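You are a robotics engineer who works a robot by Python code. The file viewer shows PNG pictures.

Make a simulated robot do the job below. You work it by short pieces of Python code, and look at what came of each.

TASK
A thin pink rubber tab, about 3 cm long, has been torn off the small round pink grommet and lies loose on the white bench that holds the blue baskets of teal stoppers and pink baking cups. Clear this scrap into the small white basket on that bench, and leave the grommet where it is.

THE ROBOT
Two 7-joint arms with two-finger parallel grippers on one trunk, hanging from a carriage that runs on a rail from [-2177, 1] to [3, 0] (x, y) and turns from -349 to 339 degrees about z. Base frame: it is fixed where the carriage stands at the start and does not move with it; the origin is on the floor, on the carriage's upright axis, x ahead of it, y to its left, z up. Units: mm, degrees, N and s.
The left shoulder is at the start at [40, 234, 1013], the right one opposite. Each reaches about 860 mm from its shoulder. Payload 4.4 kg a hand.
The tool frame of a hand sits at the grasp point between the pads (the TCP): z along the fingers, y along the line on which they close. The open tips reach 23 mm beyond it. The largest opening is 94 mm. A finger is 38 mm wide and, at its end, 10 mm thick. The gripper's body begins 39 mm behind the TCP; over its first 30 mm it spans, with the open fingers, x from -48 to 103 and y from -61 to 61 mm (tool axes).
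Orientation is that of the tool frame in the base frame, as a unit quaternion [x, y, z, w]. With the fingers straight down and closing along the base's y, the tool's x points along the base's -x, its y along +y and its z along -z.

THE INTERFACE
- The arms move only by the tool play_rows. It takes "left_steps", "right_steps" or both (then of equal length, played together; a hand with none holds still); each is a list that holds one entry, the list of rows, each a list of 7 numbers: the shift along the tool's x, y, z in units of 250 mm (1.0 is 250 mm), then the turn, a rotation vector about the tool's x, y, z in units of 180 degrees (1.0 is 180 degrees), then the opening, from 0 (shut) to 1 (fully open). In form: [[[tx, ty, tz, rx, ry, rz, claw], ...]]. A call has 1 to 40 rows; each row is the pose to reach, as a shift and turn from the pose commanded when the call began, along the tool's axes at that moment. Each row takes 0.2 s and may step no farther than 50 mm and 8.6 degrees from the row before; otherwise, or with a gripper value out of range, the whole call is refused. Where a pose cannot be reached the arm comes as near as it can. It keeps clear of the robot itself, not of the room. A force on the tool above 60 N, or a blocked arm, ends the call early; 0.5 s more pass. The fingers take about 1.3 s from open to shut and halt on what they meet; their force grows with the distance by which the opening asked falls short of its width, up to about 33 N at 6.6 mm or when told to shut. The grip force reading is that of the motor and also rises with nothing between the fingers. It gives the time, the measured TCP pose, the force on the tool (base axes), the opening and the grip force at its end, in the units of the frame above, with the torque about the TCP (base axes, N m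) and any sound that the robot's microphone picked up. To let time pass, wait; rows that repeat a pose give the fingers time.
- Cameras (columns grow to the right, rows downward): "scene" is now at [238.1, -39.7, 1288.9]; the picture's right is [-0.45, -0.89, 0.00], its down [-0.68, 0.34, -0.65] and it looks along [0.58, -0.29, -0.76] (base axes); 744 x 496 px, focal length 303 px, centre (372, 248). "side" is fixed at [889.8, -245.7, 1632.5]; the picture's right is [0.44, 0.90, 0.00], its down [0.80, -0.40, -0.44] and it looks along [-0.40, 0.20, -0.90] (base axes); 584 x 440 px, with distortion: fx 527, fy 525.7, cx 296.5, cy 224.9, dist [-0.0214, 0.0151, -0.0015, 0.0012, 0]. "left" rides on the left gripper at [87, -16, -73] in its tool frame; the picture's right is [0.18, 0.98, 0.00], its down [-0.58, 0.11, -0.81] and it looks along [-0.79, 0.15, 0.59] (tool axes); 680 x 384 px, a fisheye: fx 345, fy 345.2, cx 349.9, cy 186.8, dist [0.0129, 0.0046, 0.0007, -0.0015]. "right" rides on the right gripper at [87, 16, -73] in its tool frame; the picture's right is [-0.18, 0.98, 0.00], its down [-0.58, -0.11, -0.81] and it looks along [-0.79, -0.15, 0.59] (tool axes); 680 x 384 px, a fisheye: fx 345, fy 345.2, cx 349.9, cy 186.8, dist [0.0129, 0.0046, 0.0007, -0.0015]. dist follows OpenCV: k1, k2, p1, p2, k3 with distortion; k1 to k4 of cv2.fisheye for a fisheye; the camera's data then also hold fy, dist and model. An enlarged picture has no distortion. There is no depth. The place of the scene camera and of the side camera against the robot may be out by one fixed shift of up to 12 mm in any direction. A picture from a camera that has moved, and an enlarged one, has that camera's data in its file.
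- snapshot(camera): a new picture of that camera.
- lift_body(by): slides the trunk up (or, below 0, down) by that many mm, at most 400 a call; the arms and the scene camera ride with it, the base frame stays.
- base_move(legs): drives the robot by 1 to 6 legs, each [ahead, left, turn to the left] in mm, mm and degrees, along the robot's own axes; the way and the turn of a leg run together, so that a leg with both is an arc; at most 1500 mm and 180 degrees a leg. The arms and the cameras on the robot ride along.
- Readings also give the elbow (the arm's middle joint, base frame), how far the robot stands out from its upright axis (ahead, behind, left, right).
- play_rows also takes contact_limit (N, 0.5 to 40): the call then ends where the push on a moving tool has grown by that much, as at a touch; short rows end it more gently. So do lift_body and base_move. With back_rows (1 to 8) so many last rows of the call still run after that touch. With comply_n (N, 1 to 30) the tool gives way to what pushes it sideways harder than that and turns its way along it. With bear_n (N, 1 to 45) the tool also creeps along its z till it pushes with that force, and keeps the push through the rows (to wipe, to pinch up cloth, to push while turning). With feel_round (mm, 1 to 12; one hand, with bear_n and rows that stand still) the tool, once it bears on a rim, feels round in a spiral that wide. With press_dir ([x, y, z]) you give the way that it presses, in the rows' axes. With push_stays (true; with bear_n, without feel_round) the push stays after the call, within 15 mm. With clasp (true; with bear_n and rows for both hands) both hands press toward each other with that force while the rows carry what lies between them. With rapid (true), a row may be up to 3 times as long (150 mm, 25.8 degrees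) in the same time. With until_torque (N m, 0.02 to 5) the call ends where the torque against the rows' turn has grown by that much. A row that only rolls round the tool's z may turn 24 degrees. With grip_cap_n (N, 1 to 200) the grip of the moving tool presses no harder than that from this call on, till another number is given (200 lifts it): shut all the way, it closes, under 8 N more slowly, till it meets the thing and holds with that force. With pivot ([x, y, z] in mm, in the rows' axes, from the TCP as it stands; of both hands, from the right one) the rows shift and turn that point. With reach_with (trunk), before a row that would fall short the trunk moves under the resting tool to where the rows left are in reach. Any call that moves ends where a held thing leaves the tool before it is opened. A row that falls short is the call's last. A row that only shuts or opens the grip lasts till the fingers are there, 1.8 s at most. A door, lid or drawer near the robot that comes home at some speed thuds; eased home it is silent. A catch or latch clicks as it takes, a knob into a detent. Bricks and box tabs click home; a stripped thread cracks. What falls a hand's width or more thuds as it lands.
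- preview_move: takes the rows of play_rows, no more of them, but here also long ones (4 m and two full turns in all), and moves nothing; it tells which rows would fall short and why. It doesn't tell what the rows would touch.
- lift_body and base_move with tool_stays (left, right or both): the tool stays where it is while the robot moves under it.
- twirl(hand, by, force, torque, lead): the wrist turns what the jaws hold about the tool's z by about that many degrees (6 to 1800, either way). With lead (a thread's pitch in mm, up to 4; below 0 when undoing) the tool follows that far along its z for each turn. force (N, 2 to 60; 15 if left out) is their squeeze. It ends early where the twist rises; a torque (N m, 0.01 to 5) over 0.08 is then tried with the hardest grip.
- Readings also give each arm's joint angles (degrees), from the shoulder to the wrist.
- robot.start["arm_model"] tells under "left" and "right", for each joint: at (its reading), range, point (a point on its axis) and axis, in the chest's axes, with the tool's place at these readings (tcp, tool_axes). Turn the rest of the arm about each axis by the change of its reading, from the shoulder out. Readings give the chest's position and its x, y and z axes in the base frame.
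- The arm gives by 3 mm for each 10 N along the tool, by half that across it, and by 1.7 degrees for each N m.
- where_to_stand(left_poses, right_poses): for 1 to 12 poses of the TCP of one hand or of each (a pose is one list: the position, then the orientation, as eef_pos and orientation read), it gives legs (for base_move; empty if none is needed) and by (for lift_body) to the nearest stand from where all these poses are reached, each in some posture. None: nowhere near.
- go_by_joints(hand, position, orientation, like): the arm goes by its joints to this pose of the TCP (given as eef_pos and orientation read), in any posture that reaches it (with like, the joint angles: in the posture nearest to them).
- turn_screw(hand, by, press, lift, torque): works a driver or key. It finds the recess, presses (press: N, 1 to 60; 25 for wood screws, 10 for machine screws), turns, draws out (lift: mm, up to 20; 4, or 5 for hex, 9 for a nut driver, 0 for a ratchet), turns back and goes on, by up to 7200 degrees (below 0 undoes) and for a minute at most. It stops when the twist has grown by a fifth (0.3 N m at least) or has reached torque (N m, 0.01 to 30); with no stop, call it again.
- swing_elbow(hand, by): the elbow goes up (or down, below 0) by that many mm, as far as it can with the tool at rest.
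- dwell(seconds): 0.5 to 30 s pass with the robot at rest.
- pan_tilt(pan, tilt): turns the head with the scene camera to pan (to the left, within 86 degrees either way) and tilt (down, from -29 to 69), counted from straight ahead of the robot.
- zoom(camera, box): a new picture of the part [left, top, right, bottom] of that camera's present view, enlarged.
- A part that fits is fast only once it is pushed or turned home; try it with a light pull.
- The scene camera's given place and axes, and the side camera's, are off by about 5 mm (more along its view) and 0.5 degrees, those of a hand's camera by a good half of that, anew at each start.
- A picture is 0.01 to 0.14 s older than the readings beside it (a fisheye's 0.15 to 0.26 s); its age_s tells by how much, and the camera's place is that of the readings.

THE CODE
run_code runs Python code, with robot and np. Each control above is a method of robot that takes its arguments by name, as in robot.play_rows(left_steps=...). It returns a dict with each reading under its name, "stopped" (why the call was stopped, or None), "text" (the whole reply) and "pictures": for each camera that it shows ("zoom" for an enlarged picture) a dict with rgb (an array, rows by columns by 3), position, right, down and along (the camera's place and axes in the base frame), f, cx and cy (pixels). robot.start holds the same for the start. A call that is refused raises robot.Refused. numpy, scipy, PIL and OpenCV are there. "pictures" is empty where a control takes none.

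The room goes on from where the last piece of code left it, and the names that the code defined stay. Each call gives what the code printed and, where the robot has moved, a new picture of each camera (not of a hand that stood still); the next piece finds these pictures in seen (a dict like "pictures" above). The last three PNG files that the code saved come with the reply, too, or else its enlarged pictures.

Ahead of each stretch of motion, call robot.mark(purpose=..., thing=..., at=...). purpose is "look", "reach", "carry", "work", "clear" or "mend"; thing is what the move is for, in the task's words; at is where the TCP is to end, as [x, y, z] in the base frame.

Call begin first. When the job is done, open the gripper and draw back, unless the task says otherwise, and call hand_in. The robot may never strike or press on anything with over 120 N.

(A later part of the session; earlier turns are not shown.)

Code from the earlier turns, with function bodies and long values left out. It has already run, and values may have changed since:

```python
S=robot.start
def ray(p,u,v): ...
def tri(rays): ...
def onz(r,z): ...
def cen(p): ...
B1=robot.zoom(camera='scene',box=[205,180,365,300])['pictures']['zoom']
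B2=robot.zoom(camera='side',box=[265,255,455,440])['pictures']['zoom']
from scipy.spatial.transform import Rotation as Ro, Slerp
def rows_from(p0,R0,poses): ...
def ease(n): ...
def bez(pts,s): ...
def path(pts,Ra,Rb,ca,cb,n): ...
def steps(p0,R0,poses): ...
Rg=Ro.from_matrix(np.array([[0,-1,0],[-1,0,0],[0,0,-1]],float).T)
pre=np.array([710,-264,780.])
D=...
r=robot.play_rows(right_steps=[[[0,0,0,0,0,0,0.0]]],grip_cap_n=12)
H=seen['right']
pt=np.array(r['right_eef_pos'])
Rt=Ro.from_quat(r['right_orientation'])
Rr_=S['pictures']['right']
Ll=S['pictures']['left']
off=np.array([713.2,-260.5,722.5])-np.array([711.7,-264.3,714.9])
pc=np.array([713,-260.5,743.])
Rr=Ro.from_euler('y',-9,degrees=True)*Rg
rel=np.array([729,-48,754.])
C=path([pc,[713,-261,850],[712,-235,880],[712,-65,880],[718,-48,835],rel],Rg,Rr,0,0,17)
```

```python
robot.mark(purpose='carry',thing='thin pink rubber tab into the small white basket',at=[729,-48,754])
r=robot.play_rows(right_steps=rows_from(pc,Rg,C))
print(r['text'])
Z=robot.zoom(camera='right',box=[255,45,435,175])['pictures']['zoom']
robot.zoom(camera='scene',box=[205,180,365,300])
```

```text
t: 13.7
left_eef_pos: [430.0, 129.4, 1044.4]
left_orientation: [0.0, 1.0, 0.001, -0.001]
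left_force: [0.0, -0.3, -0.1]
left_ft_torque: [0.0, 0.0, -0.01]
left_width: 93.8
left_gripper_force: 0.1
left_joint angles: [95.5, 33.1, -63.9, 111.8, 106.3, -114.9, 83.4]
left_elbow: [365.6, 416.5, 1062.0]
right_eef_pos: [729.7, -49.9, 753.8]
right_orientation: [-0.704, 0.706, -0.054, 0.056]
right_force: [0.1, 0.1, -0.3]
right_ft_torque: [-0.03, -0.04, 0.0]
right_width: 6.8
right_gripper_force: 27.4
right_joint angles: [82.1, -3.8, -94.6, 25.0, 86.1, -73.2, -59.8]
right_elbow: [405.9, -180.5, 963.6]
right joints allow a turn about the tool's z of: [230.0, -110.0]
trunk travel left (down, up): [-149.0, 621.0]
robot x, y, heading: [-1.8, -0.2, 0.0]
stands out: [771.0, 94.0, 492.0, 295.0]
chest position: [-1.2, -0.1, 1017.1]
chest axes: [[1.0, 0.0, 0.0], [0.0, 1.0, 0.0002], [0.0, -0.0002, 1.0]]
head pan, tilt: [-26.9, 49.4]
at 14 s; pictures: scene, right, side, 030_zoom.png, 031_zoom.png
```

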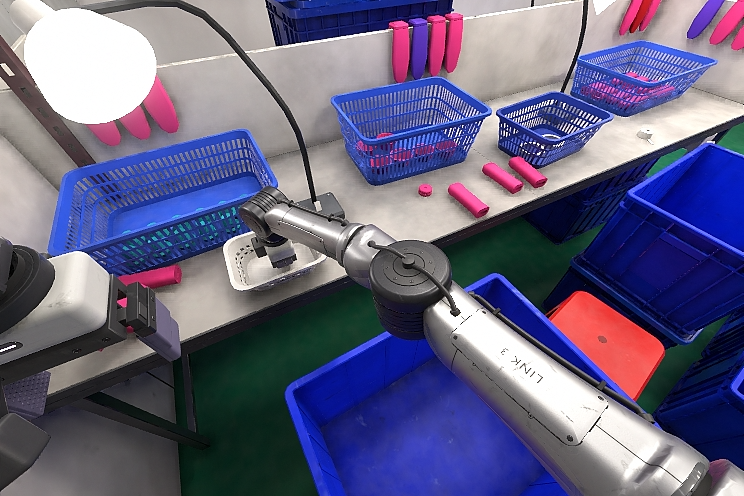

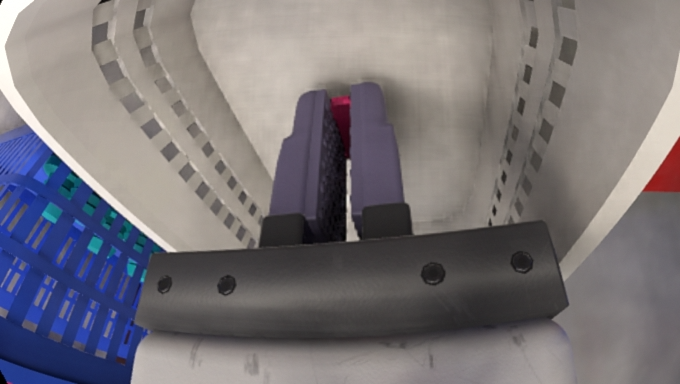

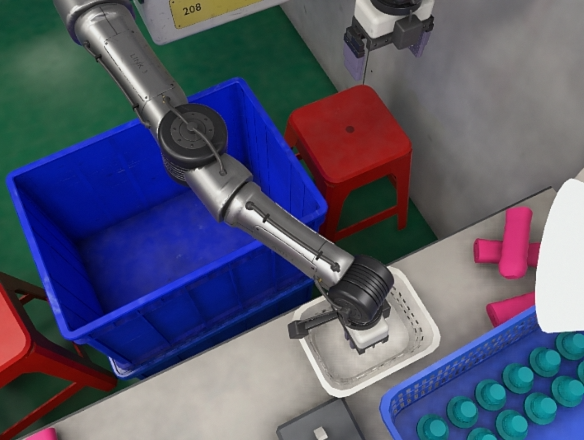

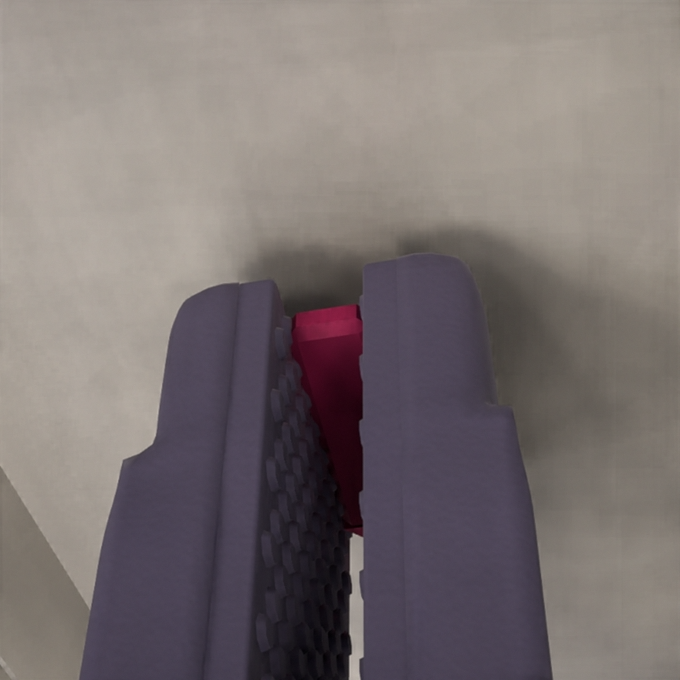

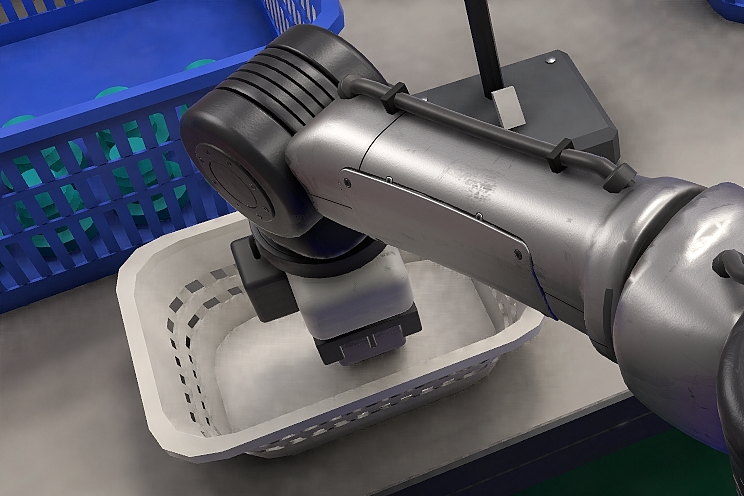

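```python
endp=np.array([610,-230,930.])
E=path([rel,[716,-48,850],[695,-70,915],endp],Rr,Rr,0.3,0.3,14)
E=[(p,R,0.3 if p[2]<825 else min(1,0.3+0.7*(p[2]-825)/95)) for p,R,c in E]
E=[(rel,Rr,0.3)]+E
pv=robot.preview_move(right_steps=rows_from(rel,Rr,E))['text'];print(pv,steps(rel,Rr,E))
if pv.startswith('every row'):
    robot.mark(purpose='clear',thing='thin pink rubber tab in the small white basket',at=list(map(float,endp)))
    r=robot.play_rows(right_steps=rows_from(rel,Rr,E))
    print(r['text'])
    robot.zoom(camera='scene',box=[205,180,365,300])
    robot.zoom(camera='side',box=[265,255,455,440])
    robot.zoom(camera='left',box=[0,60,180,180])
```

```text
every row is in reach (np.float64(34.91205921425996), np.float64(0.0))
t: 17.6
left_eef_pos: [429.9, 129.0, 1044.3]
left_orientation: [0.0, 1.0, 0.001, -0.001]
left_force: [-0.1, -0.7, 0.9]
left_ft_torque: [-0.06, 0.01, 0.0]
left_width: 93.8
left_gripper_force: 0.0
left_joint angles: [95.5, 33.2, -64.0, 111.8, 106.4, -114.8, 83.4]
left_elbow: [367.6, 413.4, 1062.0]
right_eef_pos: [610.5, -230.7, 929.6]
right_orientation: [-0.704, 0.706, -0.054, 0.056]
right_force: [0.3, 0.5, -0.3]
right_ft_torque: [0.02, -0.01, 0.01]
right_width: 91.5
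right_gripper_force: 0.2
right_joint angles: [98.4, 39.9, -91.2, 87.6, 89.8, -88.4, -42.1]
right_elbow: [344.8, -449.3, 1059.8]
right joints allow a turn about the tool's z of: [210.0, -130.0]
trunk travel left (down, up): [-154.0, 616.0]
robot x, y, heading: [-1.8, -0.2, 0.0]
stands out: [669.0, 94.0, 492.0, 522.0]
chest position: [-1.3, -0.4, 1017.3]
chest axes: [[1.0, 0.0, -0.0001], [0.0, 1.0, -0.0001], [0.0001, 0.0001, 1.0]]
head pan, tilt: [-27.0, 49.4]
at 18 s; pictures: scene, right, side, 035_zoom.png, 036_zoom.png, 037_zoom.png
```

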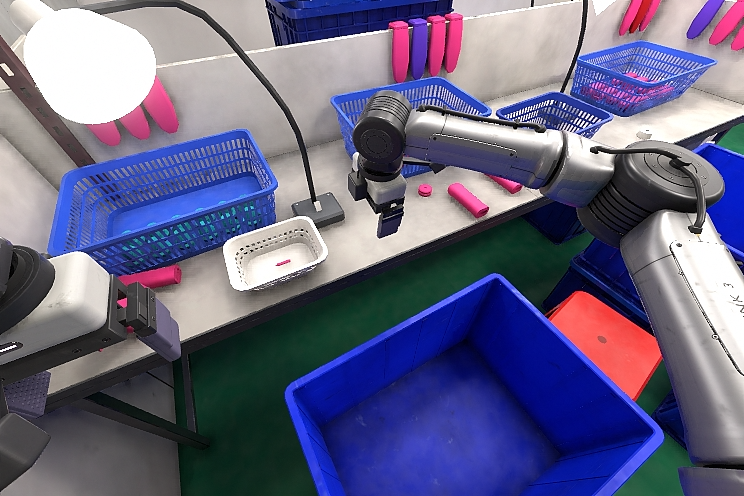

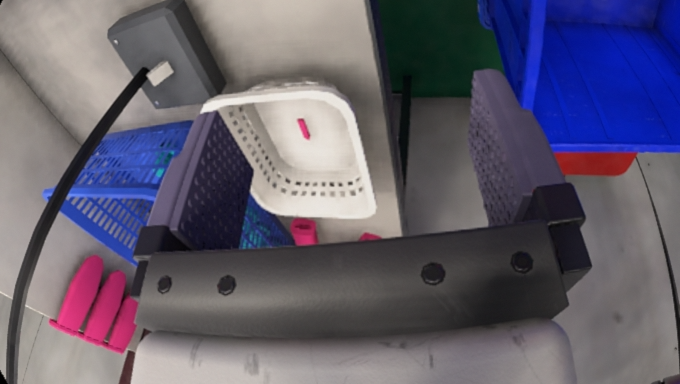

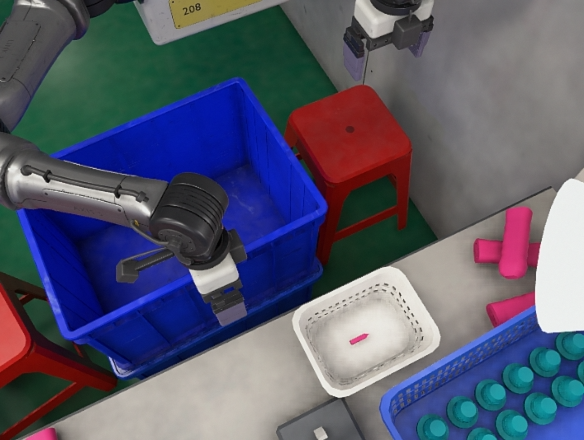

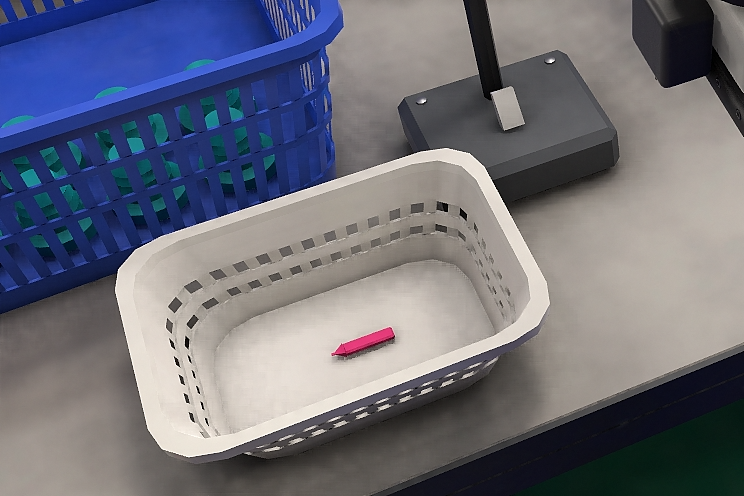

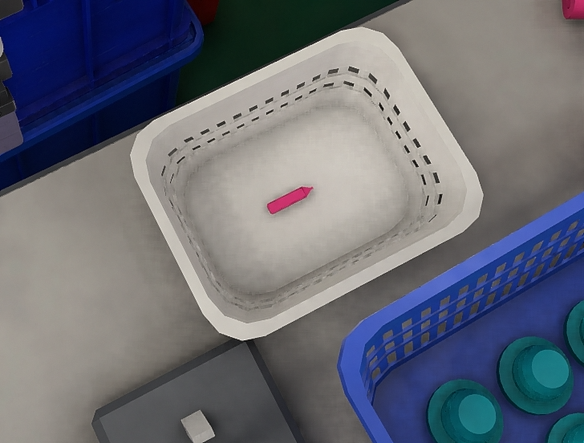

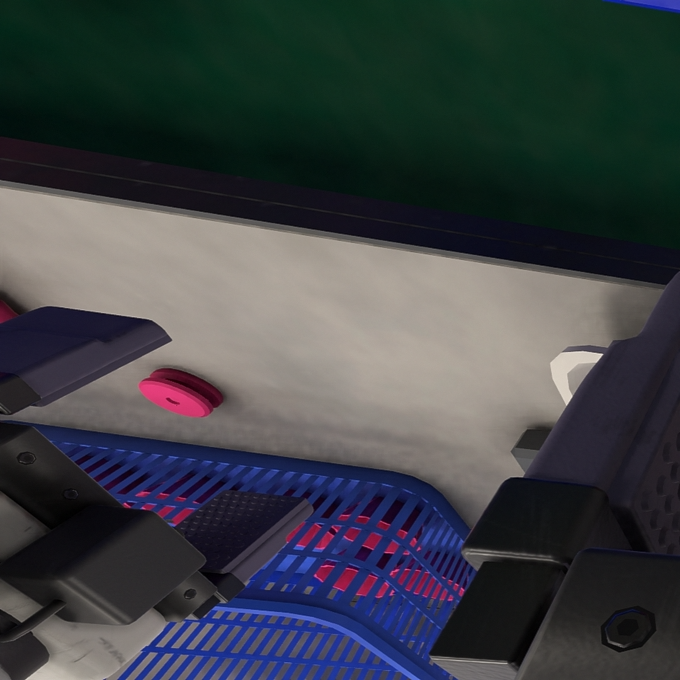

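Request:
hand_in()

```text
Handed in.
```

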